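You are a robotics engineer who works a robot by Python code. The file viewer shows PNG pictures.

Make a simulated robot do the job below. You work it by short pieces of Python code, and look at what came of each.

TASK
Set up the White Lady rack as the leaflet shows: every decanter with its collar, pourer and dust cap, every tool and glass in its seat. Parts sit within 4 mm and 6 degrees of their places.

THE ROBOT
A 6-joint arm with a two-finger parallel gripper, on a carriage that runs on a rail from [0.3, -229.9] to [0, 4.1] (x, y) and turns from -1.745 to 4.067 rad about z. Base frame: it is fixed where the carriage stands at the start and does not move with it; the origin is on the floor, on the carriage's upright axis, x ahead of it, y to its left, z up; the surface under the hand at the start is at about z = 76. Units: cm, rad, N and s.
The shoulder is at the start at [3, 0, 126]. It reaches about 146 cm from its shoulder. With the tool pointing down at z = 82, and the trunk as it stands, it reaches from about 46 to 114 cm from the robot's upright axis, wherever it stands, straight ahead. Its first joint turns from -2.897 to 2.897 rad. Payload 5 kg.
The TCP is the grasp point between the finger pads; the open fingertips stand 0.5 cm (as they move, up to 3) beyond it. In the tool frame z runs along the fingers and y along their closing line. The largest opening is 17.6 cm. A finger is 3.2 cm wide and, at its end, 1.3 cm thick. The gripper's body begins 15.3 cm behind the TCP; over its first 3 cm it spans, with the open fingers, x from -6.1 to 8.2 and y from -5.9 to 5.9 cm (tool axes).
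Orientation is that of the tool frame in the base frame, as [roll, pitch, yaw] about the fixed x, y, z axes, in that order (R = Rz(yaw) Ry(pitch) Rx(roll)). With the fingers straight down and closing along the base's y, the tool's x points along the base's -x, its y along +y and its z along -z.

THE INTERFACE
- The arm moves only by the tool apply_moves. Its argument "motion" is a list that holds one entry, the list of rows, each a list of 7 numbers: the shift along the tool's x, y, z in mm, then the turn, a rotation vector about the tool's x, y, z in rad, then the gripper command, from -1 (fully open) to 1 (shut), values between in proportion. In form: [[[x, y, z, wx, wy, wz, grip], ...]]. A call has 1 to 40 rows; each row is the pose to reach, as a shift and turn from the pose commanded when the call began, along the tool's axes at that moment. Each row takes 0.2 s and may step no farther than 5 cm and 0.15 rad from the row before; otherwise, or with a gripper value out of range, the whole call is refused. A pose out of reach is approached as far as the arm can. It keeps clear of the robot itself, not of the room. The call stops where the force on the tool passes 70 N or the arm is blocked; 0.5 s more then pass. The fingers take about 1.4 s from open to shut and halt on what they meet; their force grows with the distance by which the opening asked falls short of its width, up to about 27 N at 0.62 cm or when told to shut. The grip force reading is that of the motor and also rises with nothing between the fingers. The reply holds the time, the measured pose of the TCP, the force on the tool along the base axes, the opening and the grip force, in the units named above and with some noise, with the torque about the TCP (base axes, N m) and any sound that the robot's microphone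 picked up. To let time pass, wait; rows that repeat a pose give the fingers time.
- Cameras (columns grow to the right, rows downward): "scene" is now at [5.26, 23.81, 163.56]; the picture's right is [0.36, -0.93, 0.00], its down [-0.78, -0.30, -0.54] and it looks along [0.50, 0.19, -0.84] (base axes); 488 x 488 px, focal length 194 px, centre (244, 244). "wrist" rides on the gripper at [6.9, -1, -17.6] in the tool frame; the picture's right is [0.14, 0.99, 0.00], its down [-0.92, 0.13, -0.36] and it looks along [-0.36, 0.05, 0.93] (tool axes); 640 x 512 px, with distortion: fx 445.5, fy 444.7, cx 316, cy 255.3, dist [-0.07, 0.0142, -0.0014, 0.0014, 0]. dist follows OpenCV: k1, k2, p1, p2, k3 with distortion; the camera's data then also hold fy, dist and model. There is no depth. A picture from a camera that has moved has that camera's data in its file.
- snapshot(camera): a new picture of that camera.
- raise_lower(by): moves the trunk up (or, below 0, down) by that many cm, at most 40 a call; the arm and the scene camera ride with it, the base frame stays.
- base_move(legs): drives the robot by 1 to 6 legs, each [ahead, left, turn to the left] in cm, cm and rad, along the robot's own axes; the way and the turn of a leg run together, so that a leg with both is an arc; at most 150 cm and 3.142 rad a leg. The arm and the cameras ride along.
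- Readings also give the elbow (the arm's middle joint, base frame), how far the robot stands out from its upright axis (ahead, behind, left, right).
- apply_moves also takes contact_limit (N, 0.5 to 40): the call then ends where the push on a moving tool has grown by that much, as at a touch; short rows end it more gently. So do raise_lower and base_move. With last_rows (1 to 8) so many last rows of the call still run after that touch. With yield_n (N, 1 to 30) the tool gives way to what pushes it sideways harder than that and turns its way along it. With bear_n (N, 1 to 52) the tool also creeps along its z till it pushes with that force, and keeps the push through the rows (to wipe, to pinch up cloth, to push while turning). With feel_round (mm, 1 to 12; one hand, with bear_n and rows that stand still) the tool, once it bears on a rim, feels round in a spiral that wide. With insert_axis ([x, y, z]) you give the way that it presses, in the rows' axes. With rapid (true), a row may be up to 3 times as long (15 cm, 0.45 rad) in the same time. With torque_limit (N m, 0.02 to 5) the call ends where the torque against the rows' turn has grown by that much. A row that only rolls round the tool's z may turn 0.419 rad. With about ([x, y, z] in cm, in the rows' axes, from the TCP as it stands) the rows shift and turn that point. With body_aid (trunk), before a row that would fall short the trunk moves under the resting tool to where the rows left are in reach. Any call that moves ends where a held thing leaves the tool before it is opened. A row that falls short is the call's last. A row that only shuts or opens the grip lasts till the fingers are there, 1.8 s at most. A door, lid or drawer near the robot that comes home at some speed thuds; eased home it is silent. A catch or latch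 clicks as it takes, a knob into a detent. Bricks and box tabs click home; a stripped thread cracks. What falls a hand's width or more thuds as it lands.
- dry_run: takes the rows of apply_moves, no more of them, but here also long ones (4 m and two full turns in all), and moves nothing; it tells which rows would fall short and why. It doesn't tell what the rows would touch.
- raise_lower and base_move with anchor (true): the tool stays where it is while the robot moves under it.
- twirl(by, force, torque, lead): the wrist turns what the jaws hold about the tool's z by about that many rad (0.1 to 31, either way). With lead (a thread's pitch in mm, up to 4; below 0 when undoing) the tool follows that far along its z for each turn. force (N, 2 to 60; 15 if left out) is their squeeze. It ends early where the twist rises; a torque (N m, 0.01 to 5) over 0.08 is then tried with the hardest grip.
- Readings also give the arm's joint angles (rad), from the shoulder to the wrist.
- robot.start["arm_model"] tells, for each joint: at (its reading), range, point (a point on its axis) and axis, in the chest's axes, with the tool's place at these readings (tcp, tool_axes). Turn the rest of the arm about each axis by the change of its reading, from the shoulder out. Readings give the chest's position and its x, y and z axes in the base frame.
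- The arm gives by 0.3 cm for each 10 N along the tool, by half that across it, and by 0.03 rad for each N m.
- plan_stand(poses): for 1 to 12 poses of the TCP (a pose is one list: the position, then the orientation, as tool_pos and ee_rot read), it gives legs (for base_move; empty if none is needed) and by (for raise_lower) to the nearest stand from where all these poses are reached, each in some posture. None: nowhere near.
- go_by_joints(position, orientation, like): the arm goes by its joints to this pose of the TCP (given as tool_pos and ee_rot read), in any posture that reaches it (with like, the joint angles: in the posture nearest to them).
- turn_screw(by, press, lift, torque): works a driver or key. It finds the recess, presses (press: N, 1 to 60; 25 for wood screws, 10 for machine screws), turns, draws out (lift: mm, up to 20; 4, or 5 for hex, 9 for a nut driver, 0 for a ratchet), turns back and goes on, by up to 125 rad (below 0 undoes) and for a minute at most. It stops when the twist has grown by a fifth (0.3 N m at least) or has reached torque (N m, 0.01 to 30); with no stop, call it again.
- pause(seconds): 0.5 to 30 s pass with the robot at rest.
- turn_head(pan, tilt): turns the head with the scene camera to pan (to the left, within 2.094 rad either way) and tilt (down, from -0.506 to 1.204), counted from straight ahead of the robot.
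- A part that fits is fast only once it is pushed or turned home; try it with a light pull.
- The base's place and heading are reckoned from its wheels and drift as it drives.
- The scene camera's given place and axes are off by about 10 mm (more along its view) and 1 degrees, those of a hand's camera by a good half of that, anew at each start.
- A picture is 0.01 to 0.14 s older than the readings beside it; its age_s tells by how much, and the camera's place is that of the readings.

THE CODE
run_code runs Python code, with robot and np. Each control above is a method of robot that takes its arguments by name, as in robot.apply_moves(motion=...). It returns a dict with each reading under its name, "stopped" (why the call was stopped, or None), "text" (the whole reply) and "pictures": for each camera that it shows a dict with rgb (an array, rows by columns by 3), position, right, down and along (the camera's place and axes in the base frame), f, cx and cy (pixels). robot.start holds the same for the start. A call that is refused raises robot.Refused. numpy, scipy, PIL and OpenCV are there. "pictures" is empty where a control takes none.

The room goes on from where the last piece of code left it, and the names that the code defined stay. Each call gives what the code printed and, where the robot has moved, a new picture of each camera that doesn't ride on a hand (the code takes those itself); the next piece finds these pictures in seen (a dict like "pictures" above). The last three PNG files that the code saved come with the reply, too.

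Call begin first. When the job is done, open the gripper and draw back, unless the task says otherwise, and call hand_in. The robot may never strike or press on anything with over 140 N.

Request:
begin()

```text
The code runs in /workdir/runs/start0.
t: 0.0
tool_pos: [66.76, -15.09, 103.02]
ee_rot: [3.14, -0.001, -3.141]
wrist_force: [0.4, -0.1, -0.1]
wrist_torque: [0.01, -0.03, -0.01]
grip_width: 17.6
grip_force: 0.2
joint angles: [0.232, 0.609, 0.0, 2.08, 0.0, 0.452, -0.232]
elbow: [43.01, -9.47, 176.72]
trunk travel left (down, up): [-22.7, 12.3]
robot x, y, heading: [-0.07, 0.02, -0.002]
stands out: [73.2, 24.7, 37.8, 252.9]
chest position: [0.02, -0.03, 125.98]
chest axes: [[1.0, 0.0, 0.0], [0.0, 1.0, 0.0], [0.0, 0.0, 1.0]]
head pan, tilt: [0.368, 1.0]
at 0 s; pictures: scene
```

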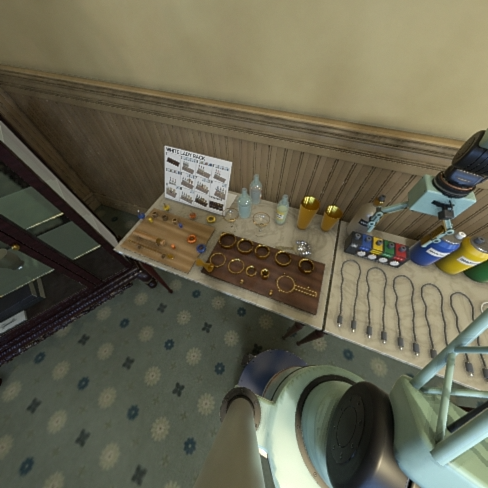

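```python
import json, cv2
from PIL import Image
for k,v in robot.start.items():
    if k!='pictures': print(k, v)
for c,p in robot.start['pictures'].items():
    print(c,{k:v for k,v in p.items() if k!='rgb'})
r=robot.snapshot(camera='wrist')
print(r['text'])
p=r['pictures']['wrist']
print({k:v for k,v in p.items() if k!='rgb'})
Image.fromarray(p['rgb']).save('w0.png')
s=robot.start['pictures']['scene']['rgb']
Image.fromarray(s[130:340,100:360]).resize((1300,1050),Image.LANCZOS).save('s0.png')
```

```text
stopped None
text t: 0.0
tool_pos: [66.76, -15.09, 103.02]
ee_rot: [3.14, -0.001, -3.141]
wrist_force: [0.4, -0.1, -0.1]
wrist_torque: [0.01, -0.03, -0.01]
grip_width: 17.6
grip_force: 0.2
joint angles: [0.232, 0.609, 0.0, 2.08, 0.0, 0.452, -0.232]
elbow: [43.01, -9.47, 176.72]
trunk travel left (down, up): [-22.7, 12.3]
robot x, y, heading: [-0.07, 0.02, -0.002]
stands out: [73.2, 24.7, 37.8, 252.9]
chest position: [0.02, -0.03, 125.98]
chest axes: [[1.0, 0.0, 0.0], [0.0, 1.0, 0.0], [0.0, 0.0, 1.0]]
head pan, tilt: [0.368, 1.0]
t 0.0
tool_pos [66.76, -15.09, 103.02]
ee_rot [3.14, -0.001, -3.141]
wrist_force [0.4, -0.1, -0.1]
wrist_torque [0.01, -0.03, -0.01]
grip_width 17.6
grip_force 0.2
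joint angles [0.232, 0.609, 0.0, 2.08, 0.0, 0.452, -0.232]
elbow [43.01, -9.47, 176.72]
trunk travel left (down, up) [-22.7, 12.3]
robot x, y, heading [-0.07, 0.02, -0.002]
stands out [73.2, 24.7, 37.8, 252.9]
chest position [0.02, -0.03, 125.98]
chest axes [[1.0, 0.0, 0.0], [0.0, 1.0, 0.0], [0.0, 0.0, 1.0]]
head pan, tilt [0.368, 1.0]
arm_model {'at': [0.23195, 0.60999, 0.0, 2.08008, -0.00017, 0.45152, -0.23195], 'range': [[-2.86234, 2.86234], [-1.46608, 2.05949], [0.0, 0.0], [0.03491, 2.56563], [-2.86234, 2.86234], [-2.00713, 2.00713], [-3.00197, 3.00197]], 'point': [[3.0, 0.0, -17.8], [3.0, 0.0, 0.0], [13.87, -2.57, 15.97], [42.8, -9.4, 50.67], [53.14, -11.84, 39.09], [66.72, -15.05, 10.31], [66.72, -15.05, 3.31]], 'axis': [[0.0, 0.0, -1.0], [0.2298, 0.9732, 0.0], [0.0, 0.0, 0.0], [0.2298, 0.9732, 0.0], [0.4247, -0.1003, -0.8998], [0.2298, 0.9732, 0.0], [0.0, -0.0001, -1.0]], 'slides': [False, False, False, False, False, False, False], 'tcp': [66.72, -15.05, -22.99], 'tool_axes': [[-1.0, -0.0001, 0.0], [-0.0001, 1.0, -0.0001], [0.0, -0.0001, -1.0]]}
scene {'position': array([  5.26,  23.81, 163.56]), 'right': array([ 0.3605, -0.9327,  0.    ]), 'down': array([-0.7848, -0.3034, -0.5404]), 'along': array([ 0.5041,  0.1948, -0.8414]), 'f': 193.9, 'cx': 244.0, 'cy': 244.0, 'age_s': 0.055}
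wrist {'position': array([ 59.74, -15.81, 120.79]), 'right': array([-1.392e-01,  9.903e-01,  8.000e-04]), 'down': array([0.9233, 0.1295, 0.3616]), 'along': array([ 0.3579,  0.0511, -0.9323]), 'f': 445.5, 'cx': 316.0, 'cy': 255.3, 'fy': 444.7, 'dist': array([-0.07  ,  0.0142, -0.0014,  0.0014,  0.    ]), 'model': 'radial', 'age_s': 0.047}
taken
{'position': array([ 59.74, -15.81, 120.79]), 'right': array([-1.392e-01,  9.903e-01,  8.000e-04]), 'down': array([0.9233, 0.1295, 0.3616]), 'along': array([ 0.3579,  0.0511, -0.9323]), 'f': 445.5, 'cx': 316.0, 'cy': 255.3, 'fy': 444.7, 'dist': array([-0.07  ,  0.0142, -0.0014,  0.0014,  0.    ]), 'model': 'radial', 'age_s': 0.047}
at 0 s; pictures: w0.png, s0.png
```

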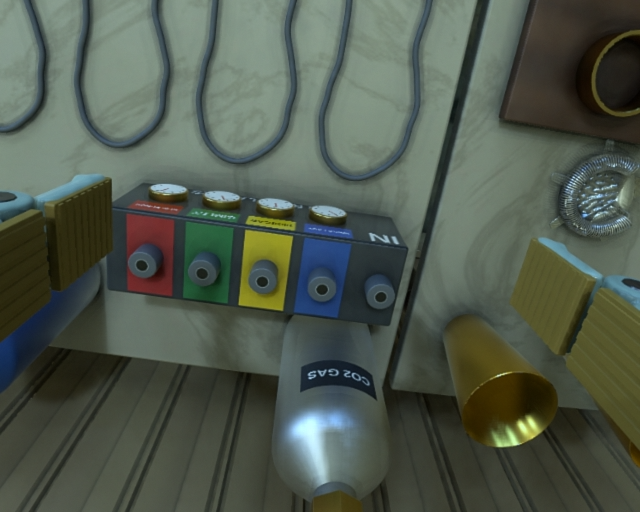

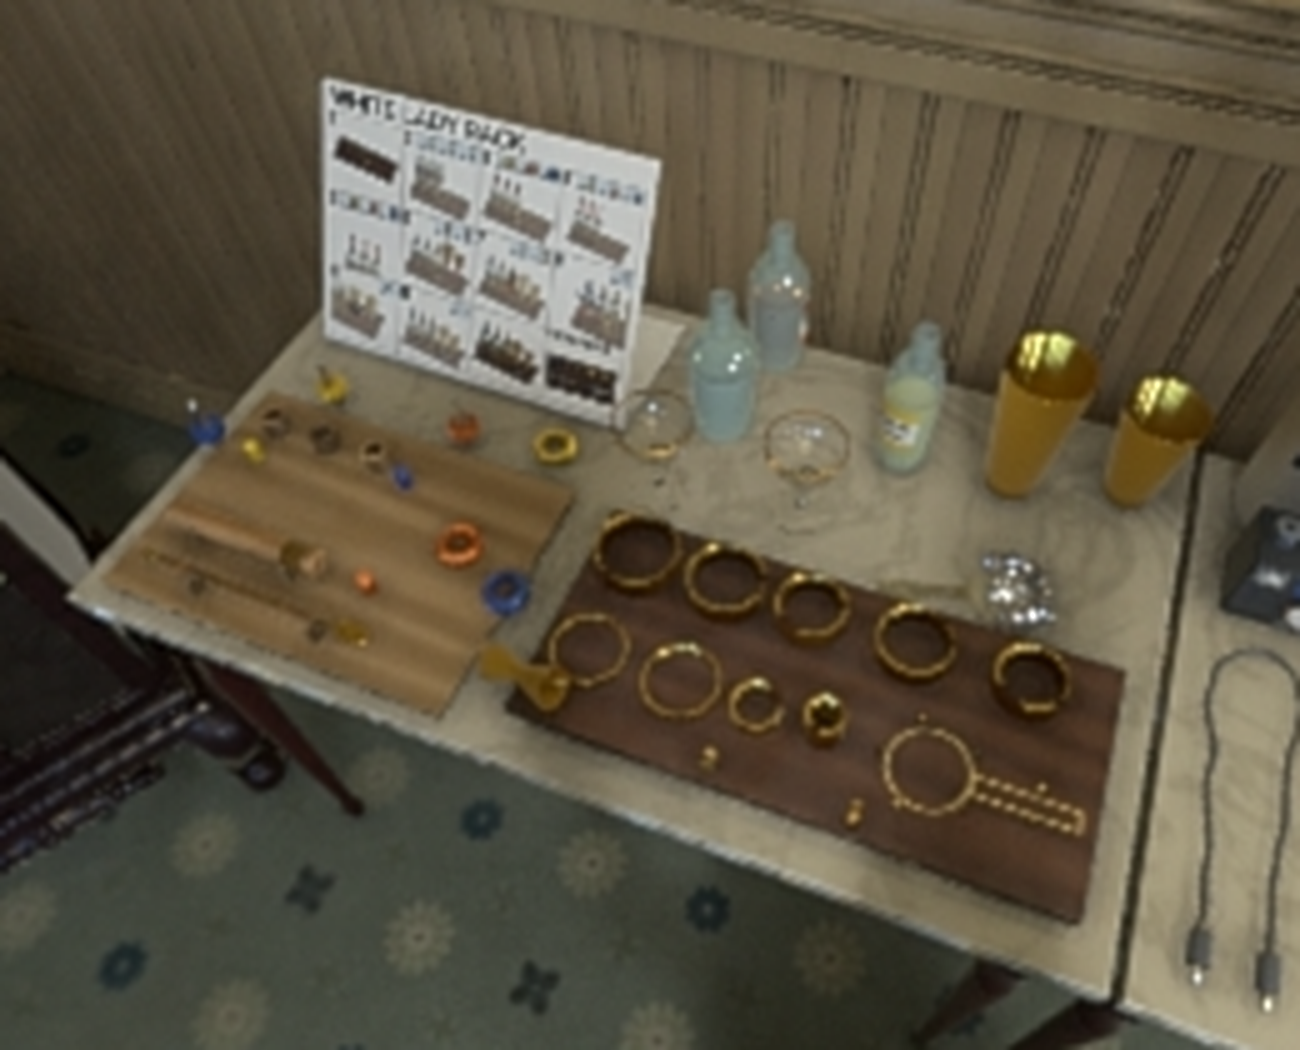

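```python
import time, pickle
from scipy.spatial.transform import Rotation as Rot
np.set_printoptions(precision=3,suppress=True,linewidth=160)
def ray(p,u,v):
    if 'dist' in p:
        K=np.array([[p['f'],0,p['cx']],[0,p['fy'],p['cy']],[0,0,1]])
        x,y=cv2.undistortPointsIter(np.array([[[u,v]]],float),K,np.array(p['dist']),None,None,(3,30,1e-9))[0,0]
    else:
        x=(u-p['cx'])/p['f'];y=(v-p['cy'])/p['f']
    d=p['along']+x*p['right']+y*p['down']
    return np.array(p['position'],float),d/np.linalg.norm(d)
def onz(p,u,v,z):
    o,d=ray(p,u,v); return o+d*(z-o[2])/d[2]
def proj(p,X):
    X=np.atleast_2d(X)-p['position']
    c=np.stack([X@p['right'],X@p['down'],X@p['along']],1)
    x=c[:,0]/c[:,2];y=c[:,1]/c[:,2]
    if 'dist' in p:
        k1,k2,p1,p2,k3=p['dist'];r2=x*x+y*y
        f=1+k1*r2+k2*r2*r2
        x,y=x*f+2*p1*x*y+p2*(r2+2*x*x),y*f+p1*(r2+2*y*y)+2*p2*x*y
    return np.stack([p['f']*x+p['cx'],p.get('fy',p['f'])*y+p['cy']],1)
S0=robot.start['pictures']['scene']
for n,(u,v) in dict(tabFL=(70,600),tabFR=(1115,1003),tabBR=(1200,455),rackFL=(505,708),rackFR=(1078,922),rackBR=(1125,670),rackBL=(612,510),leafL=(325,345),leafR=(622,428),dec1=(722,425),dec2=(778,355),dec3=(900,460),tin1=(1012,483),tin2=(1130,490),gl1=(660,485),gl2=(802,505),strain=(1018,590),jig=(540,690),matFL=(100,585),matFR=(440,715),matBR=(575,490),matBL=(270,393),bp=(205,435),yp=(333,390)).items():
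    print(n,onz(S0,100+u/5-.4,130+v/5-.4,76))
```

```text
tabFL [ 29.678 106.903  76.   ]
tabFR [29.654 -1.946 76.   ]
tabBR [92.861 -1.96  76.   ]
rackFL [35.171 58.273 76.   ]
rackFR [35.094  2.081 76.   ]
rackBR [61.412  1.962 76.   ]
rackBL [60.974 58.54  76.   ]
leafL [ 71.43  103.151  76.   ]
leafR [72.383 62.471 76.   ]
dec1 [77.098 51.573 76.   ]
dec2 [90.406 49.191 76.   ]
dec3 [79.554 30.398 76.   ]
tin1 [80.898 17.58  76.   ]
tin2 [84.731  4.877 76.   ]
gl1 [66.159 54.915 76.   ]
gl2 [69.301 38.925 76.   ]
strain [66.921 13.979 76.   ]
jig [38.164 55.948 76.   ]
matFL [ 32.322 105.229  76.   ]
matFR [32.208 63.863 76.   ]
matBR [62.022 63.632 76.   ]
matBL [ 62.041 104.762  76.   ]
bp [ 53.646 107.938  76.   ]
yp [65.228 97.885 76.   ]
at 0 s; pictures: none, as the robot has not moved
```

```python
def tryp(poses):
    try:
        r=robot.plan_stand(poses=poses); print(r['text'])
    except Exception as e: print('ERR',e)
tryp([[40,100,82,3.14,0,-3.14],[50,10,82,3.14,0,-3.14],[60,95,82,3.14,0,-3.14],[85,10,100,3.14,0,-3.14]])
tryp([[52,104,82,3.14,0,-3.14],[50,10,82,3.14,0,-3.14],[62,98,82,3.14,0,-3.14]])
ims=[]
for pan,tilt in [(0.9,0.9),(-0.8,1.2),(1.9,1.2),(0.45,0.95)]:
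    r=robot.turn_head(pan=pan,tilt=tilt)
    r=robot.snapshot(camera='scene'); ims.append(r['pictures']['scene'])
Image.fromarray(np.vstack([np.hstack([ims[0]['rgb'],ims[1]['rgb']]),np.hstack([ims[2]['rgb'],ims[3]['rgb']])])).save('a.png')
```

```text
legs: [[-0.01, 3.75, 0.0], [0.0, 0.0, 0.524]]
by: -10.0
legs: None
by: None
at 8 s; pictures: scene, a.png
```

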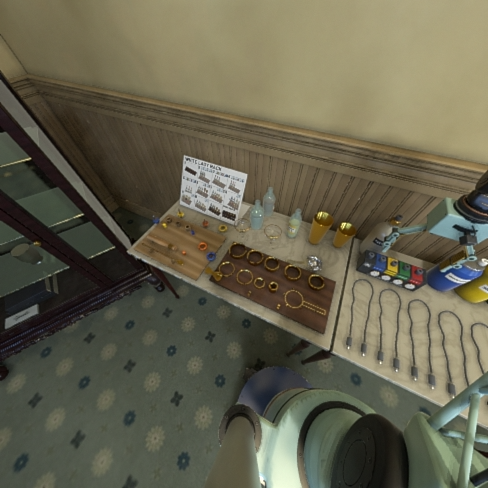

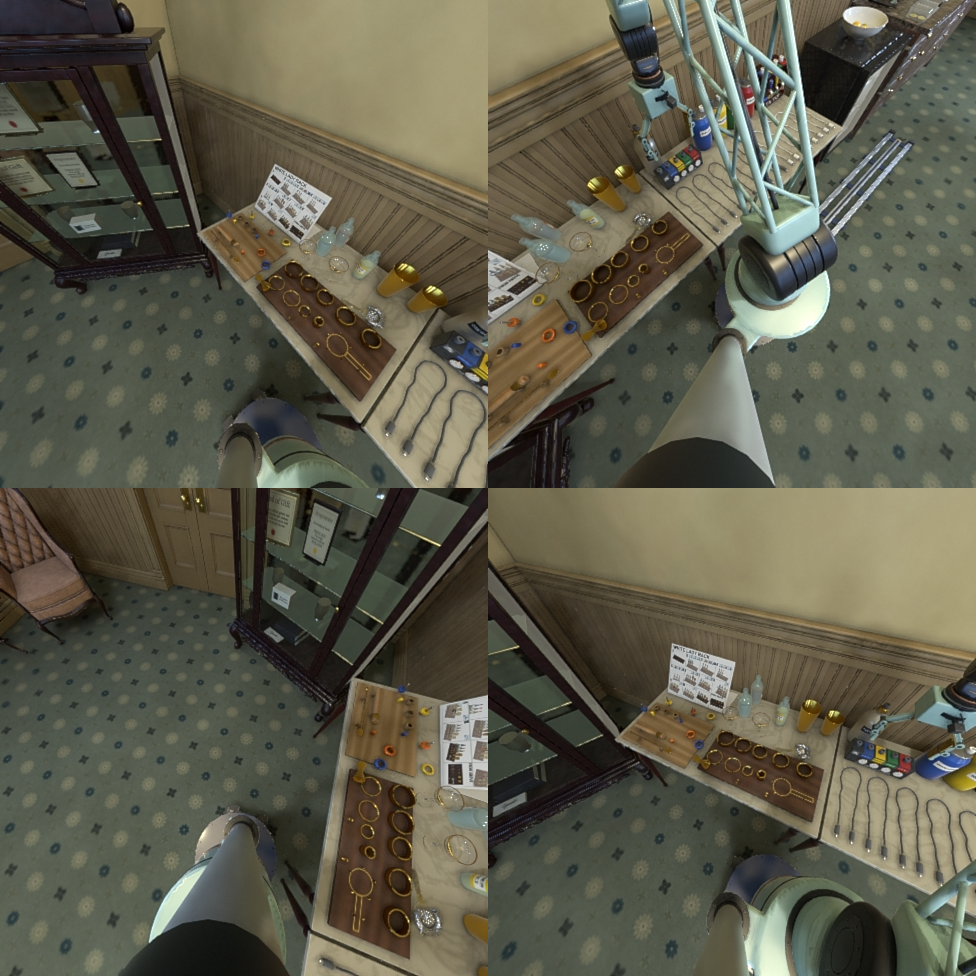

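```python
class St: pass
G=St(); G.grip=-1.0; G.last=robot.start; G.pics={}
def Rm(e): return Rot.from_euler('xyz',e).as_matrix()
def upd(r):
    if 'tool_pos' in r: G.last=r
    return r
def cur():
    return np.array(G.last['tool_pos'],float),Rm(G.last['ee_rot'])
def brief(r=None):
    r=r or G.last
    print('t',r['t'],'pos',r['tool_pos'],'rot',r['ee_rot'],'F',r['wrist_force'],'T',r['wrist_torque'],'w',r['grip_width'],'gf',r['grip_force'],'q',r['joint angles'],'STOP' if r['stopped'] else '',r['stopped'] or '')
    for l in r['text'].split('\n'):
        if not any(l.startswith(k) for k in ['t:','tool_pos','ee_rot','wrist_','grip_','joint a','elbow','trunk t','robot x','stands','chest','head pan']): print('   >',l)
def g_of(w): return float(np.clip(1-2*w/17.6,-1,1))
def rows_to(p0,R0,ways,step=4.0,rstep=0.12):
    rows=[];pa,Ra=p0,R0
    for (pb,Rb,g) in ways:
        rv=Rot.from_matrix(Ra.T@Rb).as_rotvec()
        n=int(max(1,np.ceil(np.linalg.norm(pb-pa)/step-1e-6),np.ceil(np.linalg.norm(rv)/rstep-1e-6)))
        for i in range(1,n+1):
            p=pa+(pb-pa)*i/n;R=Ra@Rot.from_rotvec(rv*i/n).as_matrix()
            rows.append([*(R0.T@(p-p0)*10),*Rot.from_matrix(R0.T@R).as_rotvec(),g])
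        pa,Ra=pb,Rb
    return [[float(x) for x in r] for r in rows]
def Rdown(yaw=0.0):
    # tool down; yaw=0: tool x along -x of base
    return Rot.from_euler('z',yaw).as_matrix()@np.diag([-1.,1,-1])
p,R=cur()
r=upd(robot.apply_moves(motion=[rows_to(p,R,[(np.array([62,-10,120.]),Rdown(0),-1)])]));print(r['text']);print(r.keys())
r=upd(robot.base_move(legs=[[0,4.0,0],[0,0,0.7]]));brief()
```

```text
t: 9.7
tool_pos: [61.88, -9.9, 120.07]
ee_rot: [-3.136, 0.006, 3.139]
wrist_force: [0.0, -0.8, -0.8]
wrist_torque: [0.0, 0.14, 0.01]
grip_width: 17.6
grip_force: 0.1
joint angles: [0.164, 0.328, 0.0, 2.1, -0.005, 0.703, -0.159]
elbow: [27.78, -4.02, 186.26]
joints allow a turn about the tool's z of: [3.142, -2.793]
trunk travel left (down, up): [-22.7, 12.3]
robot x, y, heading: [-0.07, 0.02, -0.002]
stands out: [68.0, 24.7, 38.8, 252.9]
chest position: [0.06, 0.06, 126.01]
chest axes: [[1.0, 0.0, -0.0006], [0.0, 1.0, 0.0], [0.0006, 0.0, 1.0]]
head pan, tilt: [0.45, 0.949]
dict_keys(['stopped', 'text', 't', 'tool_pos', 'ee_rot', 'wrist_force', 'wrist_torque', 'grip_width', 'grip_force', 'joint angles', 'elbow', "joints allow a turn about the tool's z of", 'trunk travel left (down, up)', 'robot x, y, heading', 'stands out', 'chest position', 'chest axes', 'head pan, tilt', 'pictures'])
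t 12.3 pos [53.44, 36.64, 120.15] rot [-3.132, -0.002, -2.433] F [-0.5, 0.6, -0.7] T [-0.14, -0.12, -0.02] w 17.6 gf 0.1 q [0.159, 0.333, 0.0, 2.093, -0.016, 0.717, -0.147]
at 12 s; pictures: scene
```

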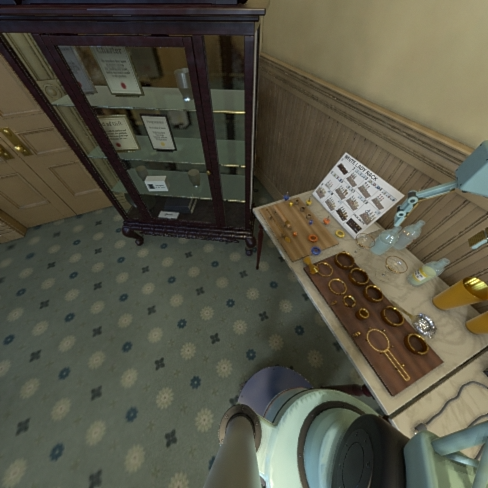

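```python
AM=robot.start['arm_model']
from scipy.optimize import least_squares
JI=[0,1,3,4,5,6]
def fk(q,chest=None):
    T=np.eye(4);pts=[]
    for i in range(7):
        pt=np.array(AM['point'][i]);pts.append(T[:3,:3]@pt+T[:3,3])
        if i==2: continue
        ax=np.array(AM['axis'][i]);ax=ax/np.linalg.norm(ax)
        R=Rot.from_rotvec(ax*(q[i]-AM['at'][i])).as_matrix()
        M=np.eye(4);M[:3,:3]=R;M[:3,3]=pt-R@pt;T=T@M
    p=T[:3,:3]@np.array(AM['tcp'])+T[:3,3];R=T[:3,:3]@np.array(AM['tool_axes']).T
    C=np.array(G.last['chest axes']).T;c=np.array(G.last['chest position'])
    return C@p+c,C@R,[C@x+c for x in pts]
def ik(p,R,q0=None):
    q0=np.array(G.last['joint angles'] if q0 is None else q0,float)
    lo=np.array([AM['range'][i][0] for i in JI]);hi=np.array([AM['range'][i][1] for i in JI])
    def f(x):
        q=np.zeros(7);q[JI]=x;pp,RR,_=fk(q)
        return np.r_[(pp-p),30*Rot.from_matrix(RR.T@R).as_rotvec()]
    s=least_squares(f,np.clip(q0[JI],lo+1e-3,hi-1e-3),bounds=(lo,hi))
    q=np.zeros(7);q[JI]=s.x
    return q,float(np.linalg.norm(s.fun))
def run_rows(rows,**kw):
    return upd(robot.apply_moves(motion=[rows],**kw))
def path(ways,step=4.0,rstep=0.12,hold=0,**kw):
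    # ways: list of (p,R) or (p,R,g)
    ways=[(np.array(w[0],float),w[1],(w[2] if len(w)>2 else G.grip)) for w in ways]
    p0,R0=cur();rows=rows_to(p0,R0,ways,step,rstep)
    if len(rows)+hold<=40:
        G.grip=ways[-1][2]
        return run_rows(rows+[rows[-1]]*hold,**kw)
    ab=[(p0+R0@np.array(r[:3])/10,R0@Rot.from_rotvec(r[3:6]).as_matrix(),r[6]) for r in rows]
    for i in range(0,len(ab),30):
        p0,R0=cur();rr=rows_to(p0,R0,ab[i:i+30],4.9,0.149)
        if i+30>=len(ab): rr=rr+[rr[-1]]*hold
        G.grip=rr[-1][6];r=run_rows(rr,**kw)
        if r['stopped']: break
    return r
def move(p,R=None,**kw):
    if R is None: R=cur()[1]
    return path([(p,R)],**kw)
def settle(p,R,tol=0.05,rtol=0.004,n=4):
    for i in range(n):
        pc,Rc=cur()
        if np.linalg.norm(pc-p)<tol and Rot.from_matrix(Rc.T@R).magnitude()<rtol: break
        if np.linalg.norm(pc-p)>1.0: print('far off; no settle',pc-p);break
        move(p,R,hold=1)
def grip(w=None,g=None,n=1):
    G.grip=g_of(w) if g is None else g
    return run_rows([[0,0,0,0,0,0,G.grip]]*n)
# camera in tool frame
W0=robot.start['pictures']['wrist']
_p,_R=np.array(robot.start['tool_pos']),Rm(robot.start['ee_rot'])
CAMt=_R.T@(W0['position']-_p);CAMR=_R.T@np.stack([W0['right'],W0['down'],W0['along']],1)
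print(CAMt,CAMR)
def snap(name,flip=True,scale=1.5,save=True):
    r=robot.snapshot(camera='wrist');p=dict(r['pictures']['wrist'])
    p['tp'],p['tR']=cur();p['w']=G.last['grip_width'];G.pics[name]=p
    if save:
        im=Image.fromarray(p['rgb'])
        if scale!=1: im=im.resize((int(640*scale),int(512*scale)),Image.LANCZOS)
        im.save(name+'.png')
    return p
def dry(ways):
    ways=[(np.array(w[0],float),w[1],G.grip) for w in ways]
    p0,R0=cur();rows=rows_to(p0,R0,ways,400,3.0)
    r=robot.dry_run(motion=[rows]);print(r['text']);return r
r=upd(robot.raise_lower(by=-8));brief()
print(fk(G.last['joint angles'])[0])
move([55,28,108],Rdown(0),hold=2);brief()
p=snap('v1',scale=2)
print(p['position'])
```

```text
[  7.038  -0.688 -17.764] [[ 0.139 -0.923 -0.359]
 [ 0.99   0.13   0.049]
 [ 0.001 -0.362  0.932]]
t 13.8 pos [53.48, 36.61, 112.28] rot [-3.132, -0.002, -2.433] F [0.9, 0.1, -0.7] T [0.0, -0.03, -0.02] w 17.6 gf 0.0 q [0.161, 0.333, 0.0, 2.091, -0.016, 0.716, -0.148]  
[ 53.513  36.512 112.35 ]
t 15.6 pos [54.93, 27.97, 107.88] rot [3.141, -0.006, 3.139] F [-0.3, 0.2, 0.6] T [-0.03, 0.04, 0.01] w 17.6 gf 0.1 q [0.309, 0.358, 0.0, 2.182, 0.005, 0.607, 0.396]  
   > mean force: [0.09, -0.63, -0.24]
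   > joints allow a turn about the tool's z of: [2.618, -3.316]
[ 48.02  27.27 125.71]
at 16 s; pictures: scene, v1.png
```

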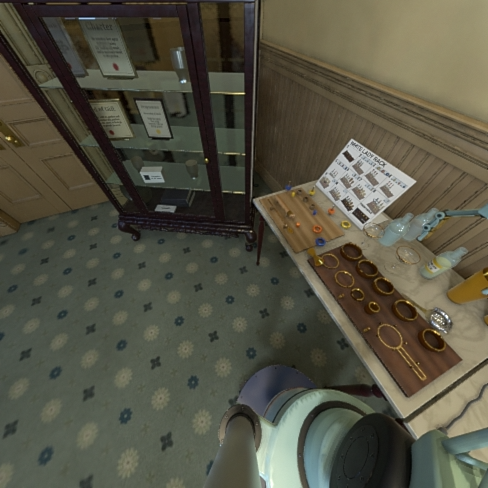

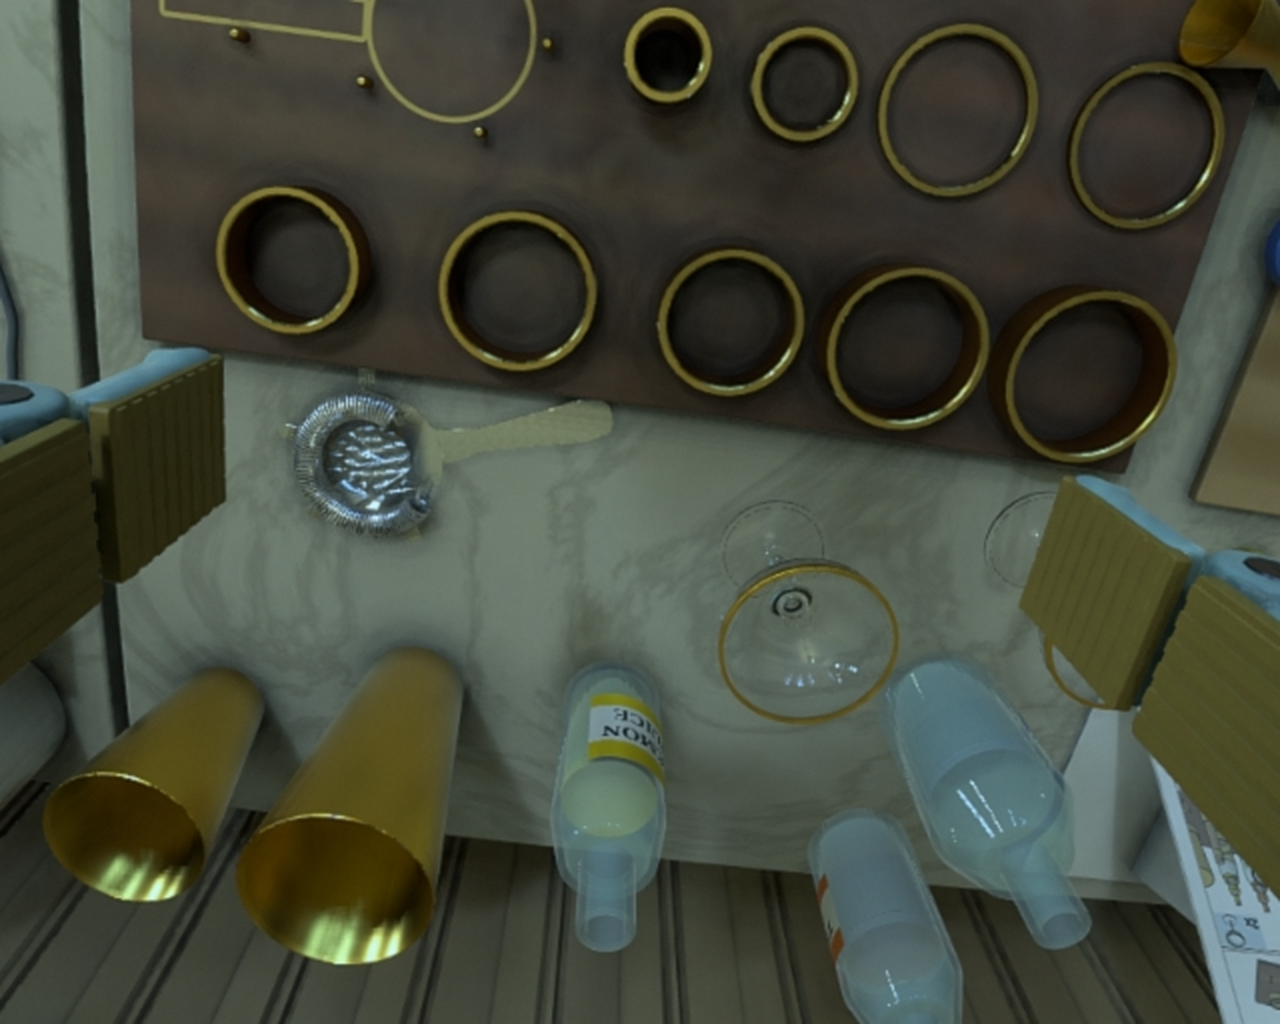

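```python
def campose(c,t,down):
    c=np.array(c,float);a=np.array(t,float)-c;a/=np.linalg.norm(a)
    d=np.array(down,float);d=d-a*(a@d);d/=np.linalg.norm(d)
    Rc=np.stack([np.cross(d,a),d,a],1)
    R=Rc@CAMR.T;R=Rot.from_matrix(R).as_matrix()
    return c-R@CAMt,R
def show(name,box=None,rot=0,scale=2,out=None,gamma=1.0):
    a=G.pics[name]['rgb']
    if gamma!=1: a=(255*(a/255.)**gamma).astype(np.uint8)
    im=Image.fromarray(a)
    if box: im=im.crop(box)
    im=im.resize((int(im.width*scale),int(im.height*scale)),Image.LANCZOS)
    if rot: im=im.rotate(rot,expand=True)
    im.save((out or name)+'.png');return im
pp,RR=campose([42,78,106],[76,82,92],[0,0,1])
print(pp,RR,ik(pp,RR))
move([52,45,116],Rdown(0))
dry([(pp,RR)])
```

```text
[59.663 79.797 98.902] [[-0.693 -0.022  0.721]
 [ 0.058  0.995  0.086]
 [-0.718  0.101 -0.688]] (array([-0.424,  0.813,  0.   ,  1.778, -1.518,  0.664,  2.478]), 5.593652737130317e-14)
every row is in reach
at 17 s; pictures: scene
```

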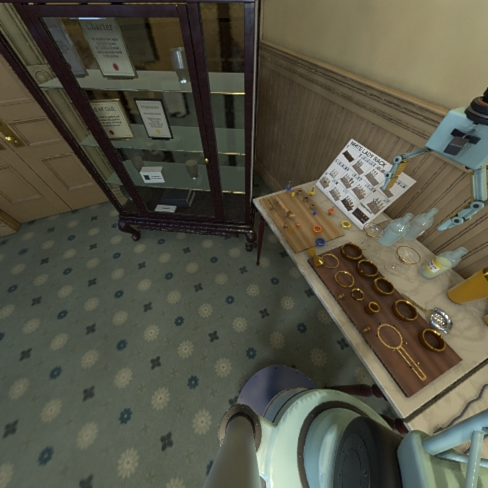

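```python
path([([55,72,108],RR),(pp,RR)],hold=2);brief()
snap('l0',save=False);show('l0',rot=180,scale=2.2)
```

```text
t 20.2 pos [59.58, 79.99, 99.29] rot [2.98, 0.791, 3.048] F [0.3, -0.4, -0.1] T [0.01, 0.01, 0.01] w 17.6 gf 0.0 q [-0.422, 0.806, 0.0, 1.78, -1.513, 0.654, 2.48]  
   > mean force: [0.52, 0.68, -0.28]
   > joints allow a turn about the tool's z of: [0.524, -5.411]
at 20 s; pictures: scene, l0.png
```

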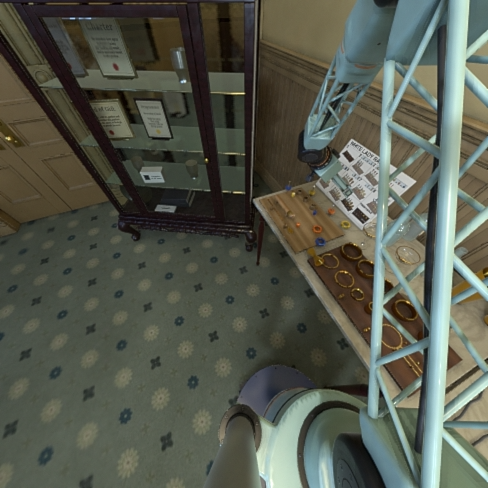

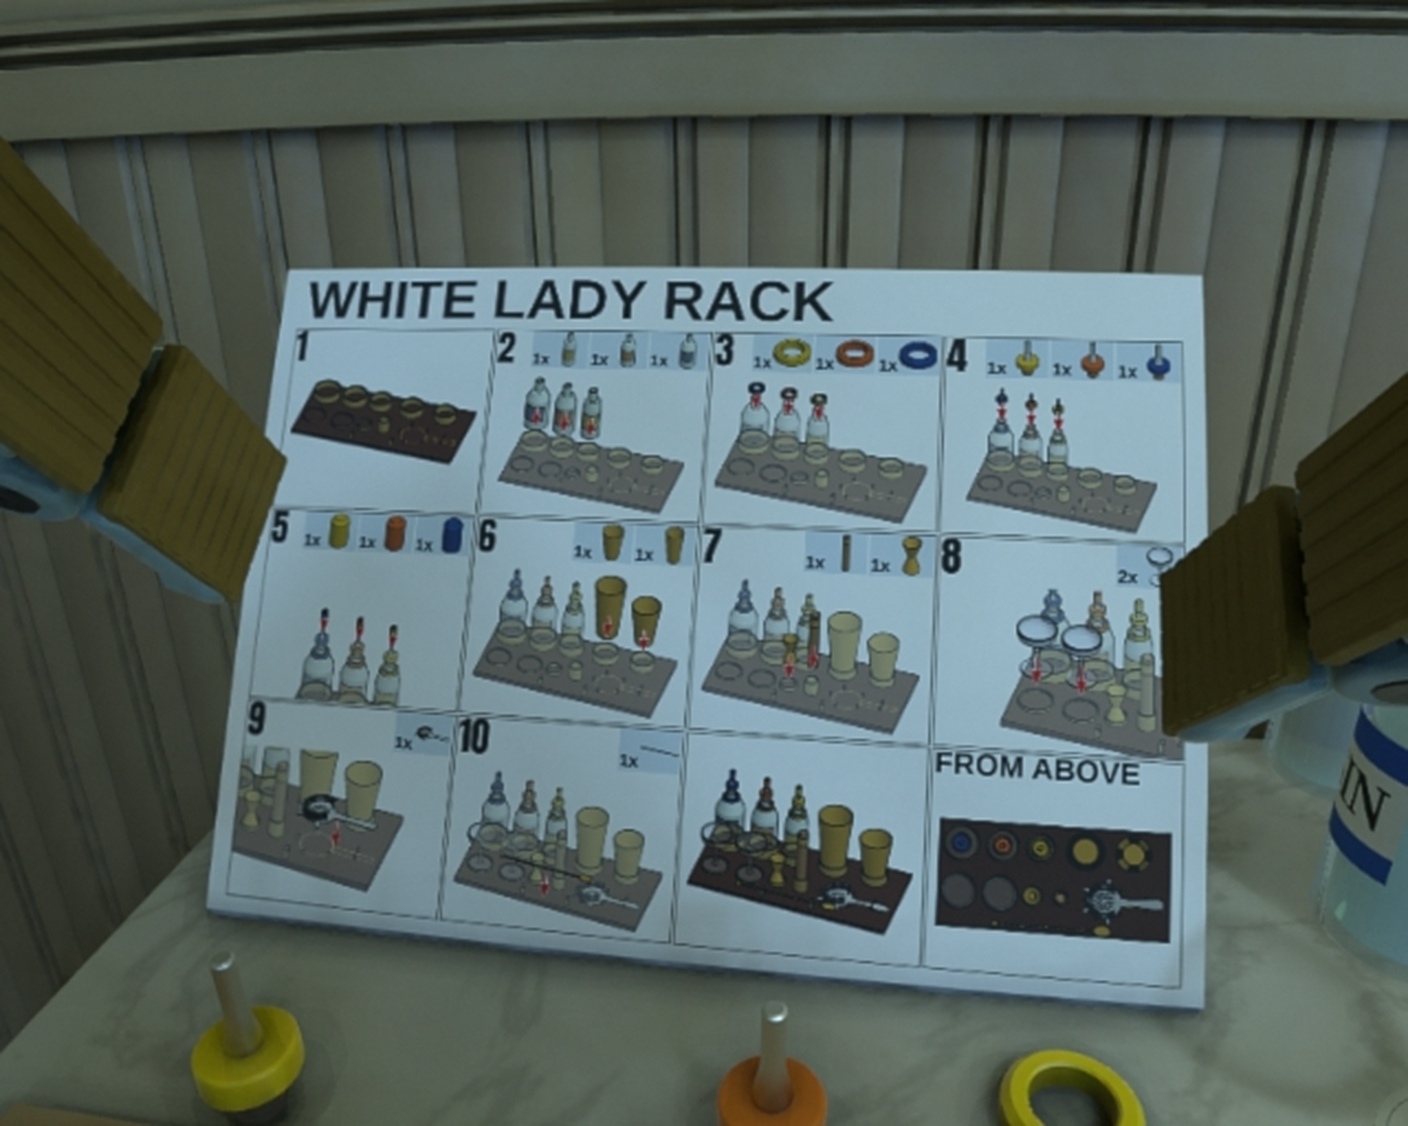

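```python
def tri(obs):
    A=np.zeros((3,3));b=np.zeros(3);rs=[]
    for p,u,v in obs:
        if isinstance(p,str): p=G.pics[p]
        o,d=ray(p,u,v);M=np.eye(3)-np.outer(d,d);A+=M;b+=M@o;rs.append((o,d))
    X=np.linalg.solve(A,b)
    return X,[round(float(np.linalg.norm(np.cross(X-o,d))),3) for o,d in rs]
def un(u,v,s=2.2): return 640-u/s-0.5,512-v/s-0.5
for n,a,b in [('TL',(288,268),(323,78)),('TR',(1202,275),(661,159)),('BL',(207,908),(325,340)),('BR',(1204,995),(622,425))]:
    print(n,tri([('l0',*un(*a)),(S0,100+b[0]/5-.5,130+b[1]/5-.5)]), onz(G.pics['l0'],*un(*a),76.3))
```

```text
TL (array([ 87.451, 103.732, 102.056]), [0.101, 0.101]) [358.765 258.567  76.3  ]
TR (array([ 87.101,  62.145, 102.036]), [0.257, 0.257]) [338.113 -26.935  76.3  ]
BL (array([ 72.455, 104.236,  76.018]), [0.363, 0.363]) [ 72.463 104.467  76.3  ]
BR (array([72.203, 62.448, 76.384]), [0.291, 0.291]) [71.884 62.452 76.3  ]
at 20 s; pictures: none, as the robot has not moved
```

```python
LN=np.array([-0.866,0,0.5]);LU=np.array([0.5,0,0.866])
def leaf(y,h): return np.array([72.2,y,76.2])+LU*h
def rect(name,y0,y1,h0,h1,ppc=50,out=None):
    p=G.pics[name]
    ys=np.linspace(y1,y0,int((y1-y0)*ppc));hs=np.linspace(h1,h0,int((h1-h0)*ppc))
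    Y,H=np.meshgrid(ys,hs)
    X=np.stack([72.2+0.5*H,Y,76.2+0.866*H],-1).reshape(-1,3)
    uv=proj(p,X).reshape(*Y.shape,2).astype(np.float32)
    im=cv2.remap(p['rgb'],uv[...,0],uv[...,1],cv2.INTER_LANCZOS4)
    im=np.clip(im*np.array([1.6,1.35,1.25]),0,255).astype(np.uint8)
    Image.fromarray(im).save((out or name)+'.png')
grip(g=1)
for n,y,h in [('l1',74,13),('l2',90,13)]:
    t=leaf(y,h);pp,RR=campose(t+LN*24,t,[0,0,1]);print(pp,ik(pp,RR))
    move(pp,RR,hold=2);brief()
    snap(n,save=False);show(n,rot=180,scale=2.2,gamma=0.8)
```

```text
[74.547 73.721 90.029] (array([-0.215,  0.947,  0.   ,  1.603, -1.333,  0.539,  2.235]), 2.3699353053903486e-14)
t 23.7 pos [74.69, 73.59, 90.02] rot [3.03, 0.675, 2.962] F [-0.7, 0.3, -0.1] T [0.0, -0.01, -0.01] w 0.0 gf 14.8 q [-0.215, 0.944, 0.0, 1.607, -1.344, 0.541, 2.244]  
   > mean force: [0.81, 0.05, -0.33]
   > joints allow a turn about the tool's z of: [0.698, -5.236]
[74.547 89.721 90.029] (array([-0.313,  1.104,  0.   ,  1.181, -0.959,  0.71 ,  1.867]), 4.4556865248231065e-12)
t 25.5 pos [74.42, 89.69, 90.09] rot [3.027, 0.664, 2.96] F [0.5, 1.2, 0.7] T [0.0, 0.02, 0.0] w 0.0 gf 14.6 q [-0.312, 1.1, 0.0, 1.189, -0.956, 0.707, 1.868]  
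   > mean force: [0.03, 0.59, 0.09]
   > joints allow a turn about the tool's z of: [1.047, -4.887]
at 26 s; pictures: scene, l1.png, l2.png
```

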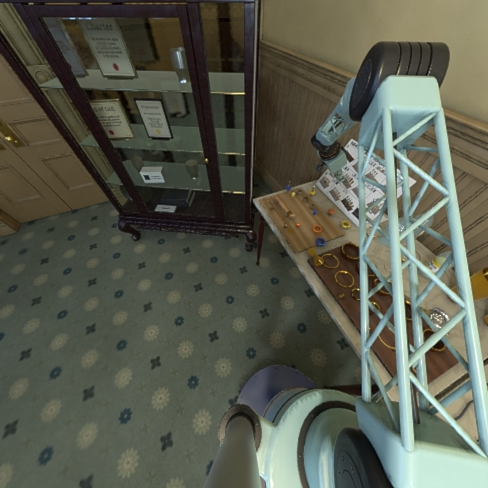

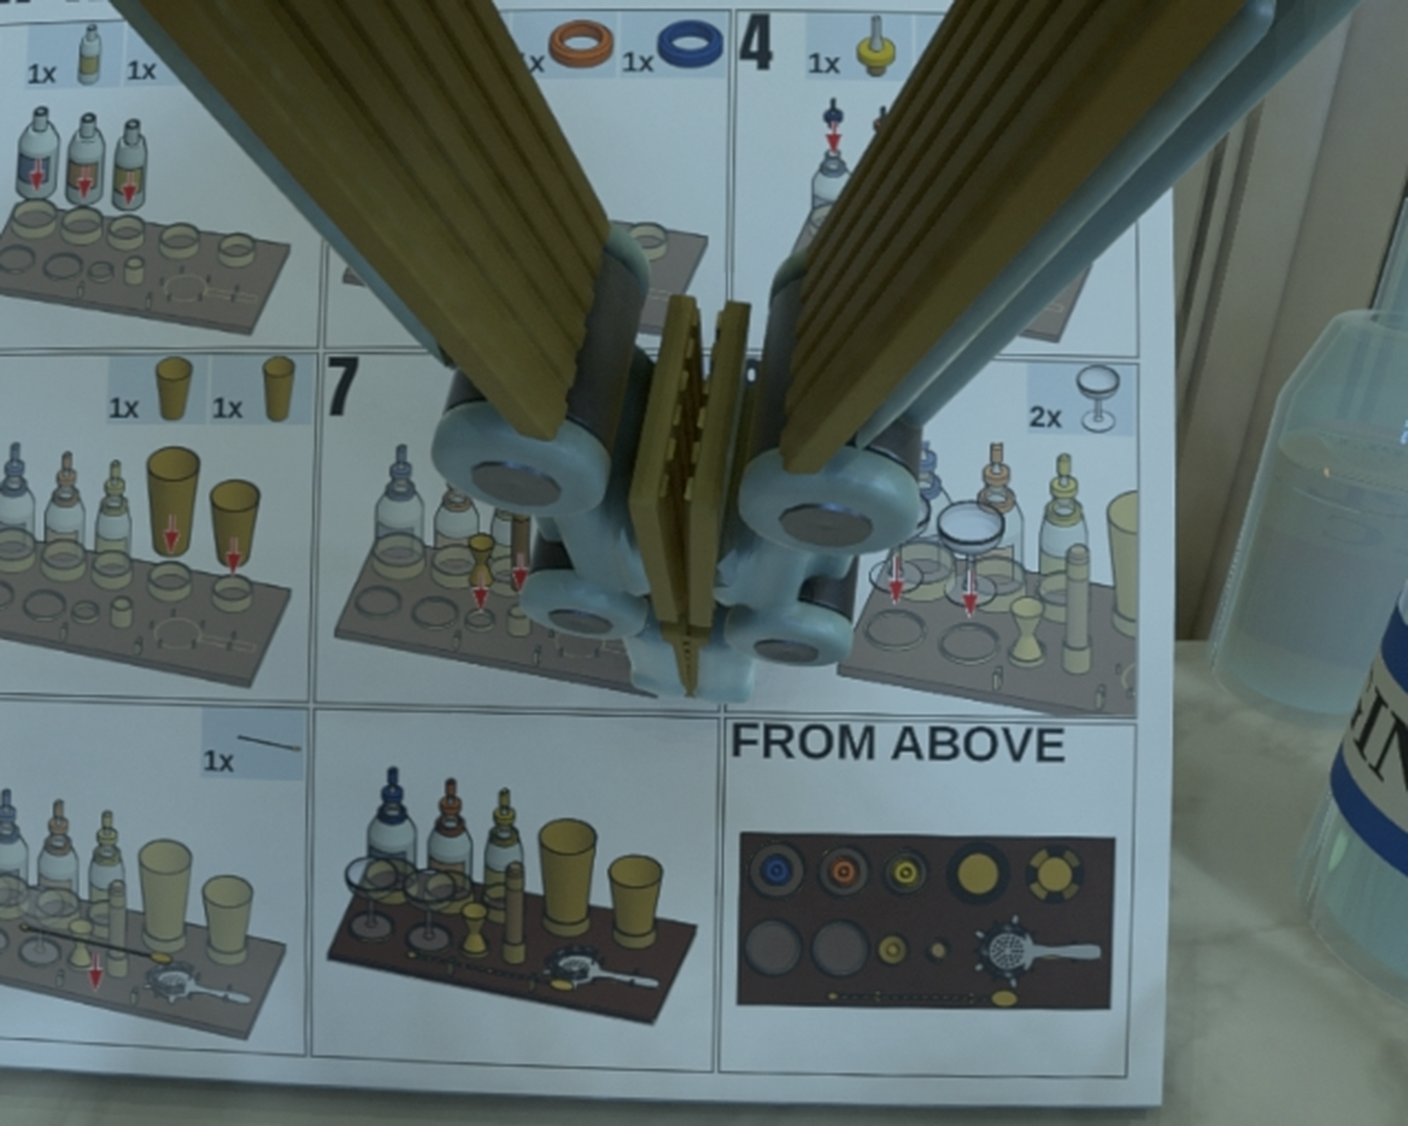

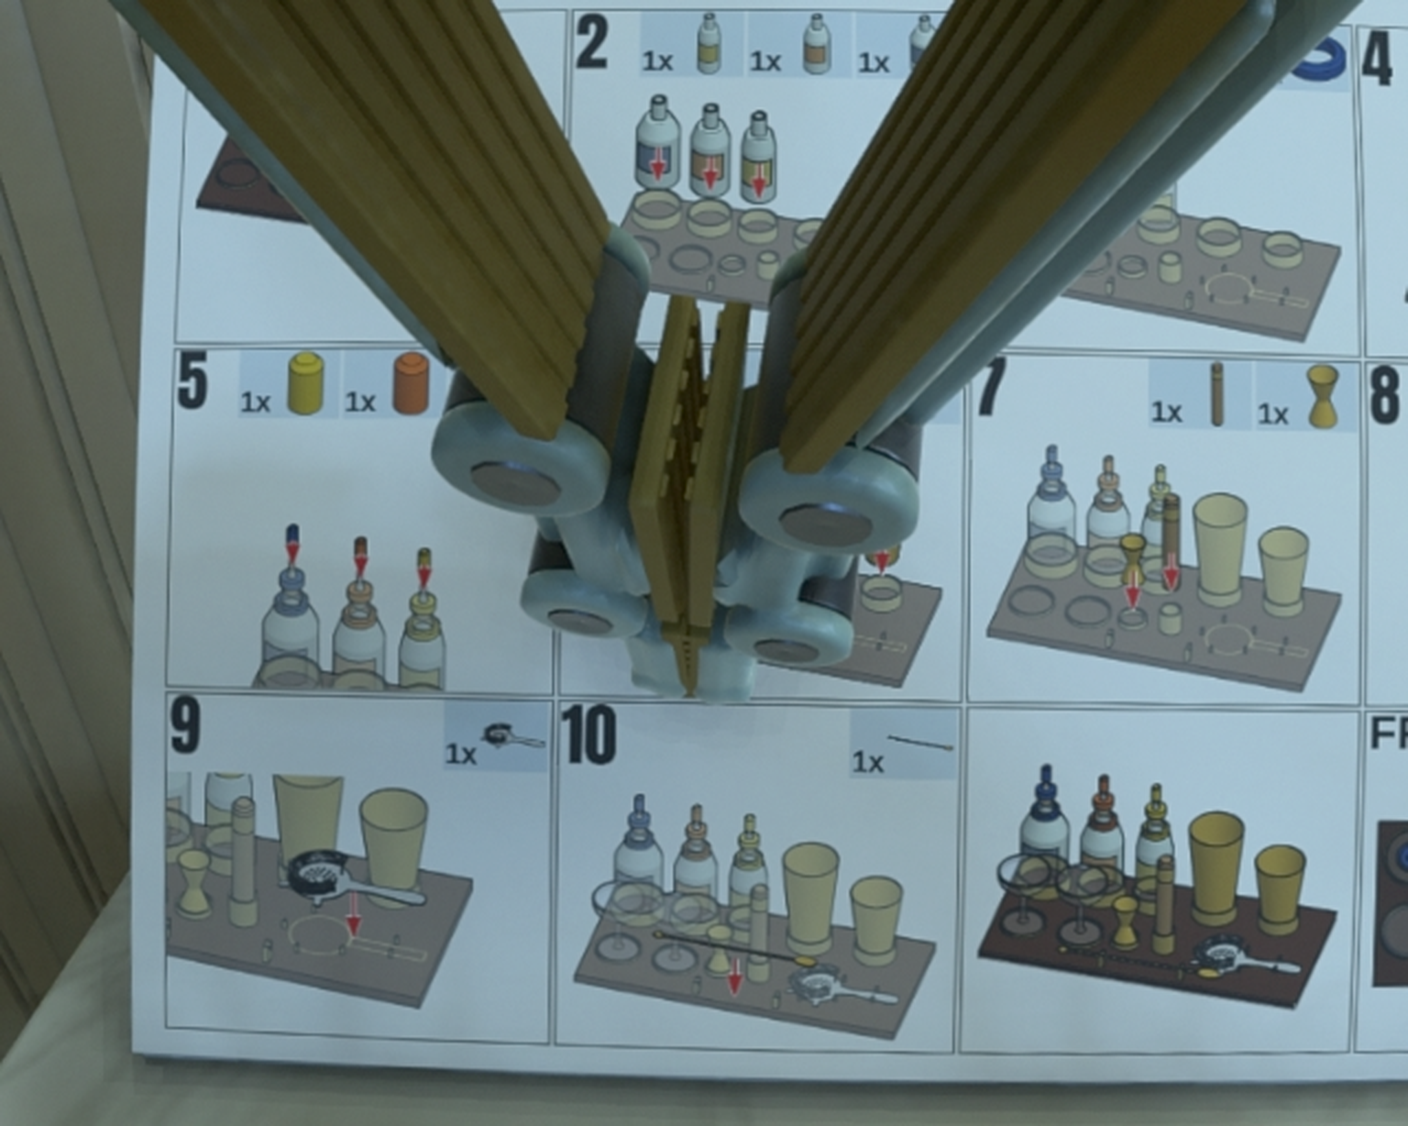

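```python
rect('l1',63,74.2,0.6,8.5,ppc=130,out='r1')
rect('l1',73,84,0.6,9.5,ppc=120,out='r2')
rect('l2',83,104,0.6,10,ppc=70,out='r3')
```

```text
at 26 s; pictures: r1.png, r2.png, r3.png
```

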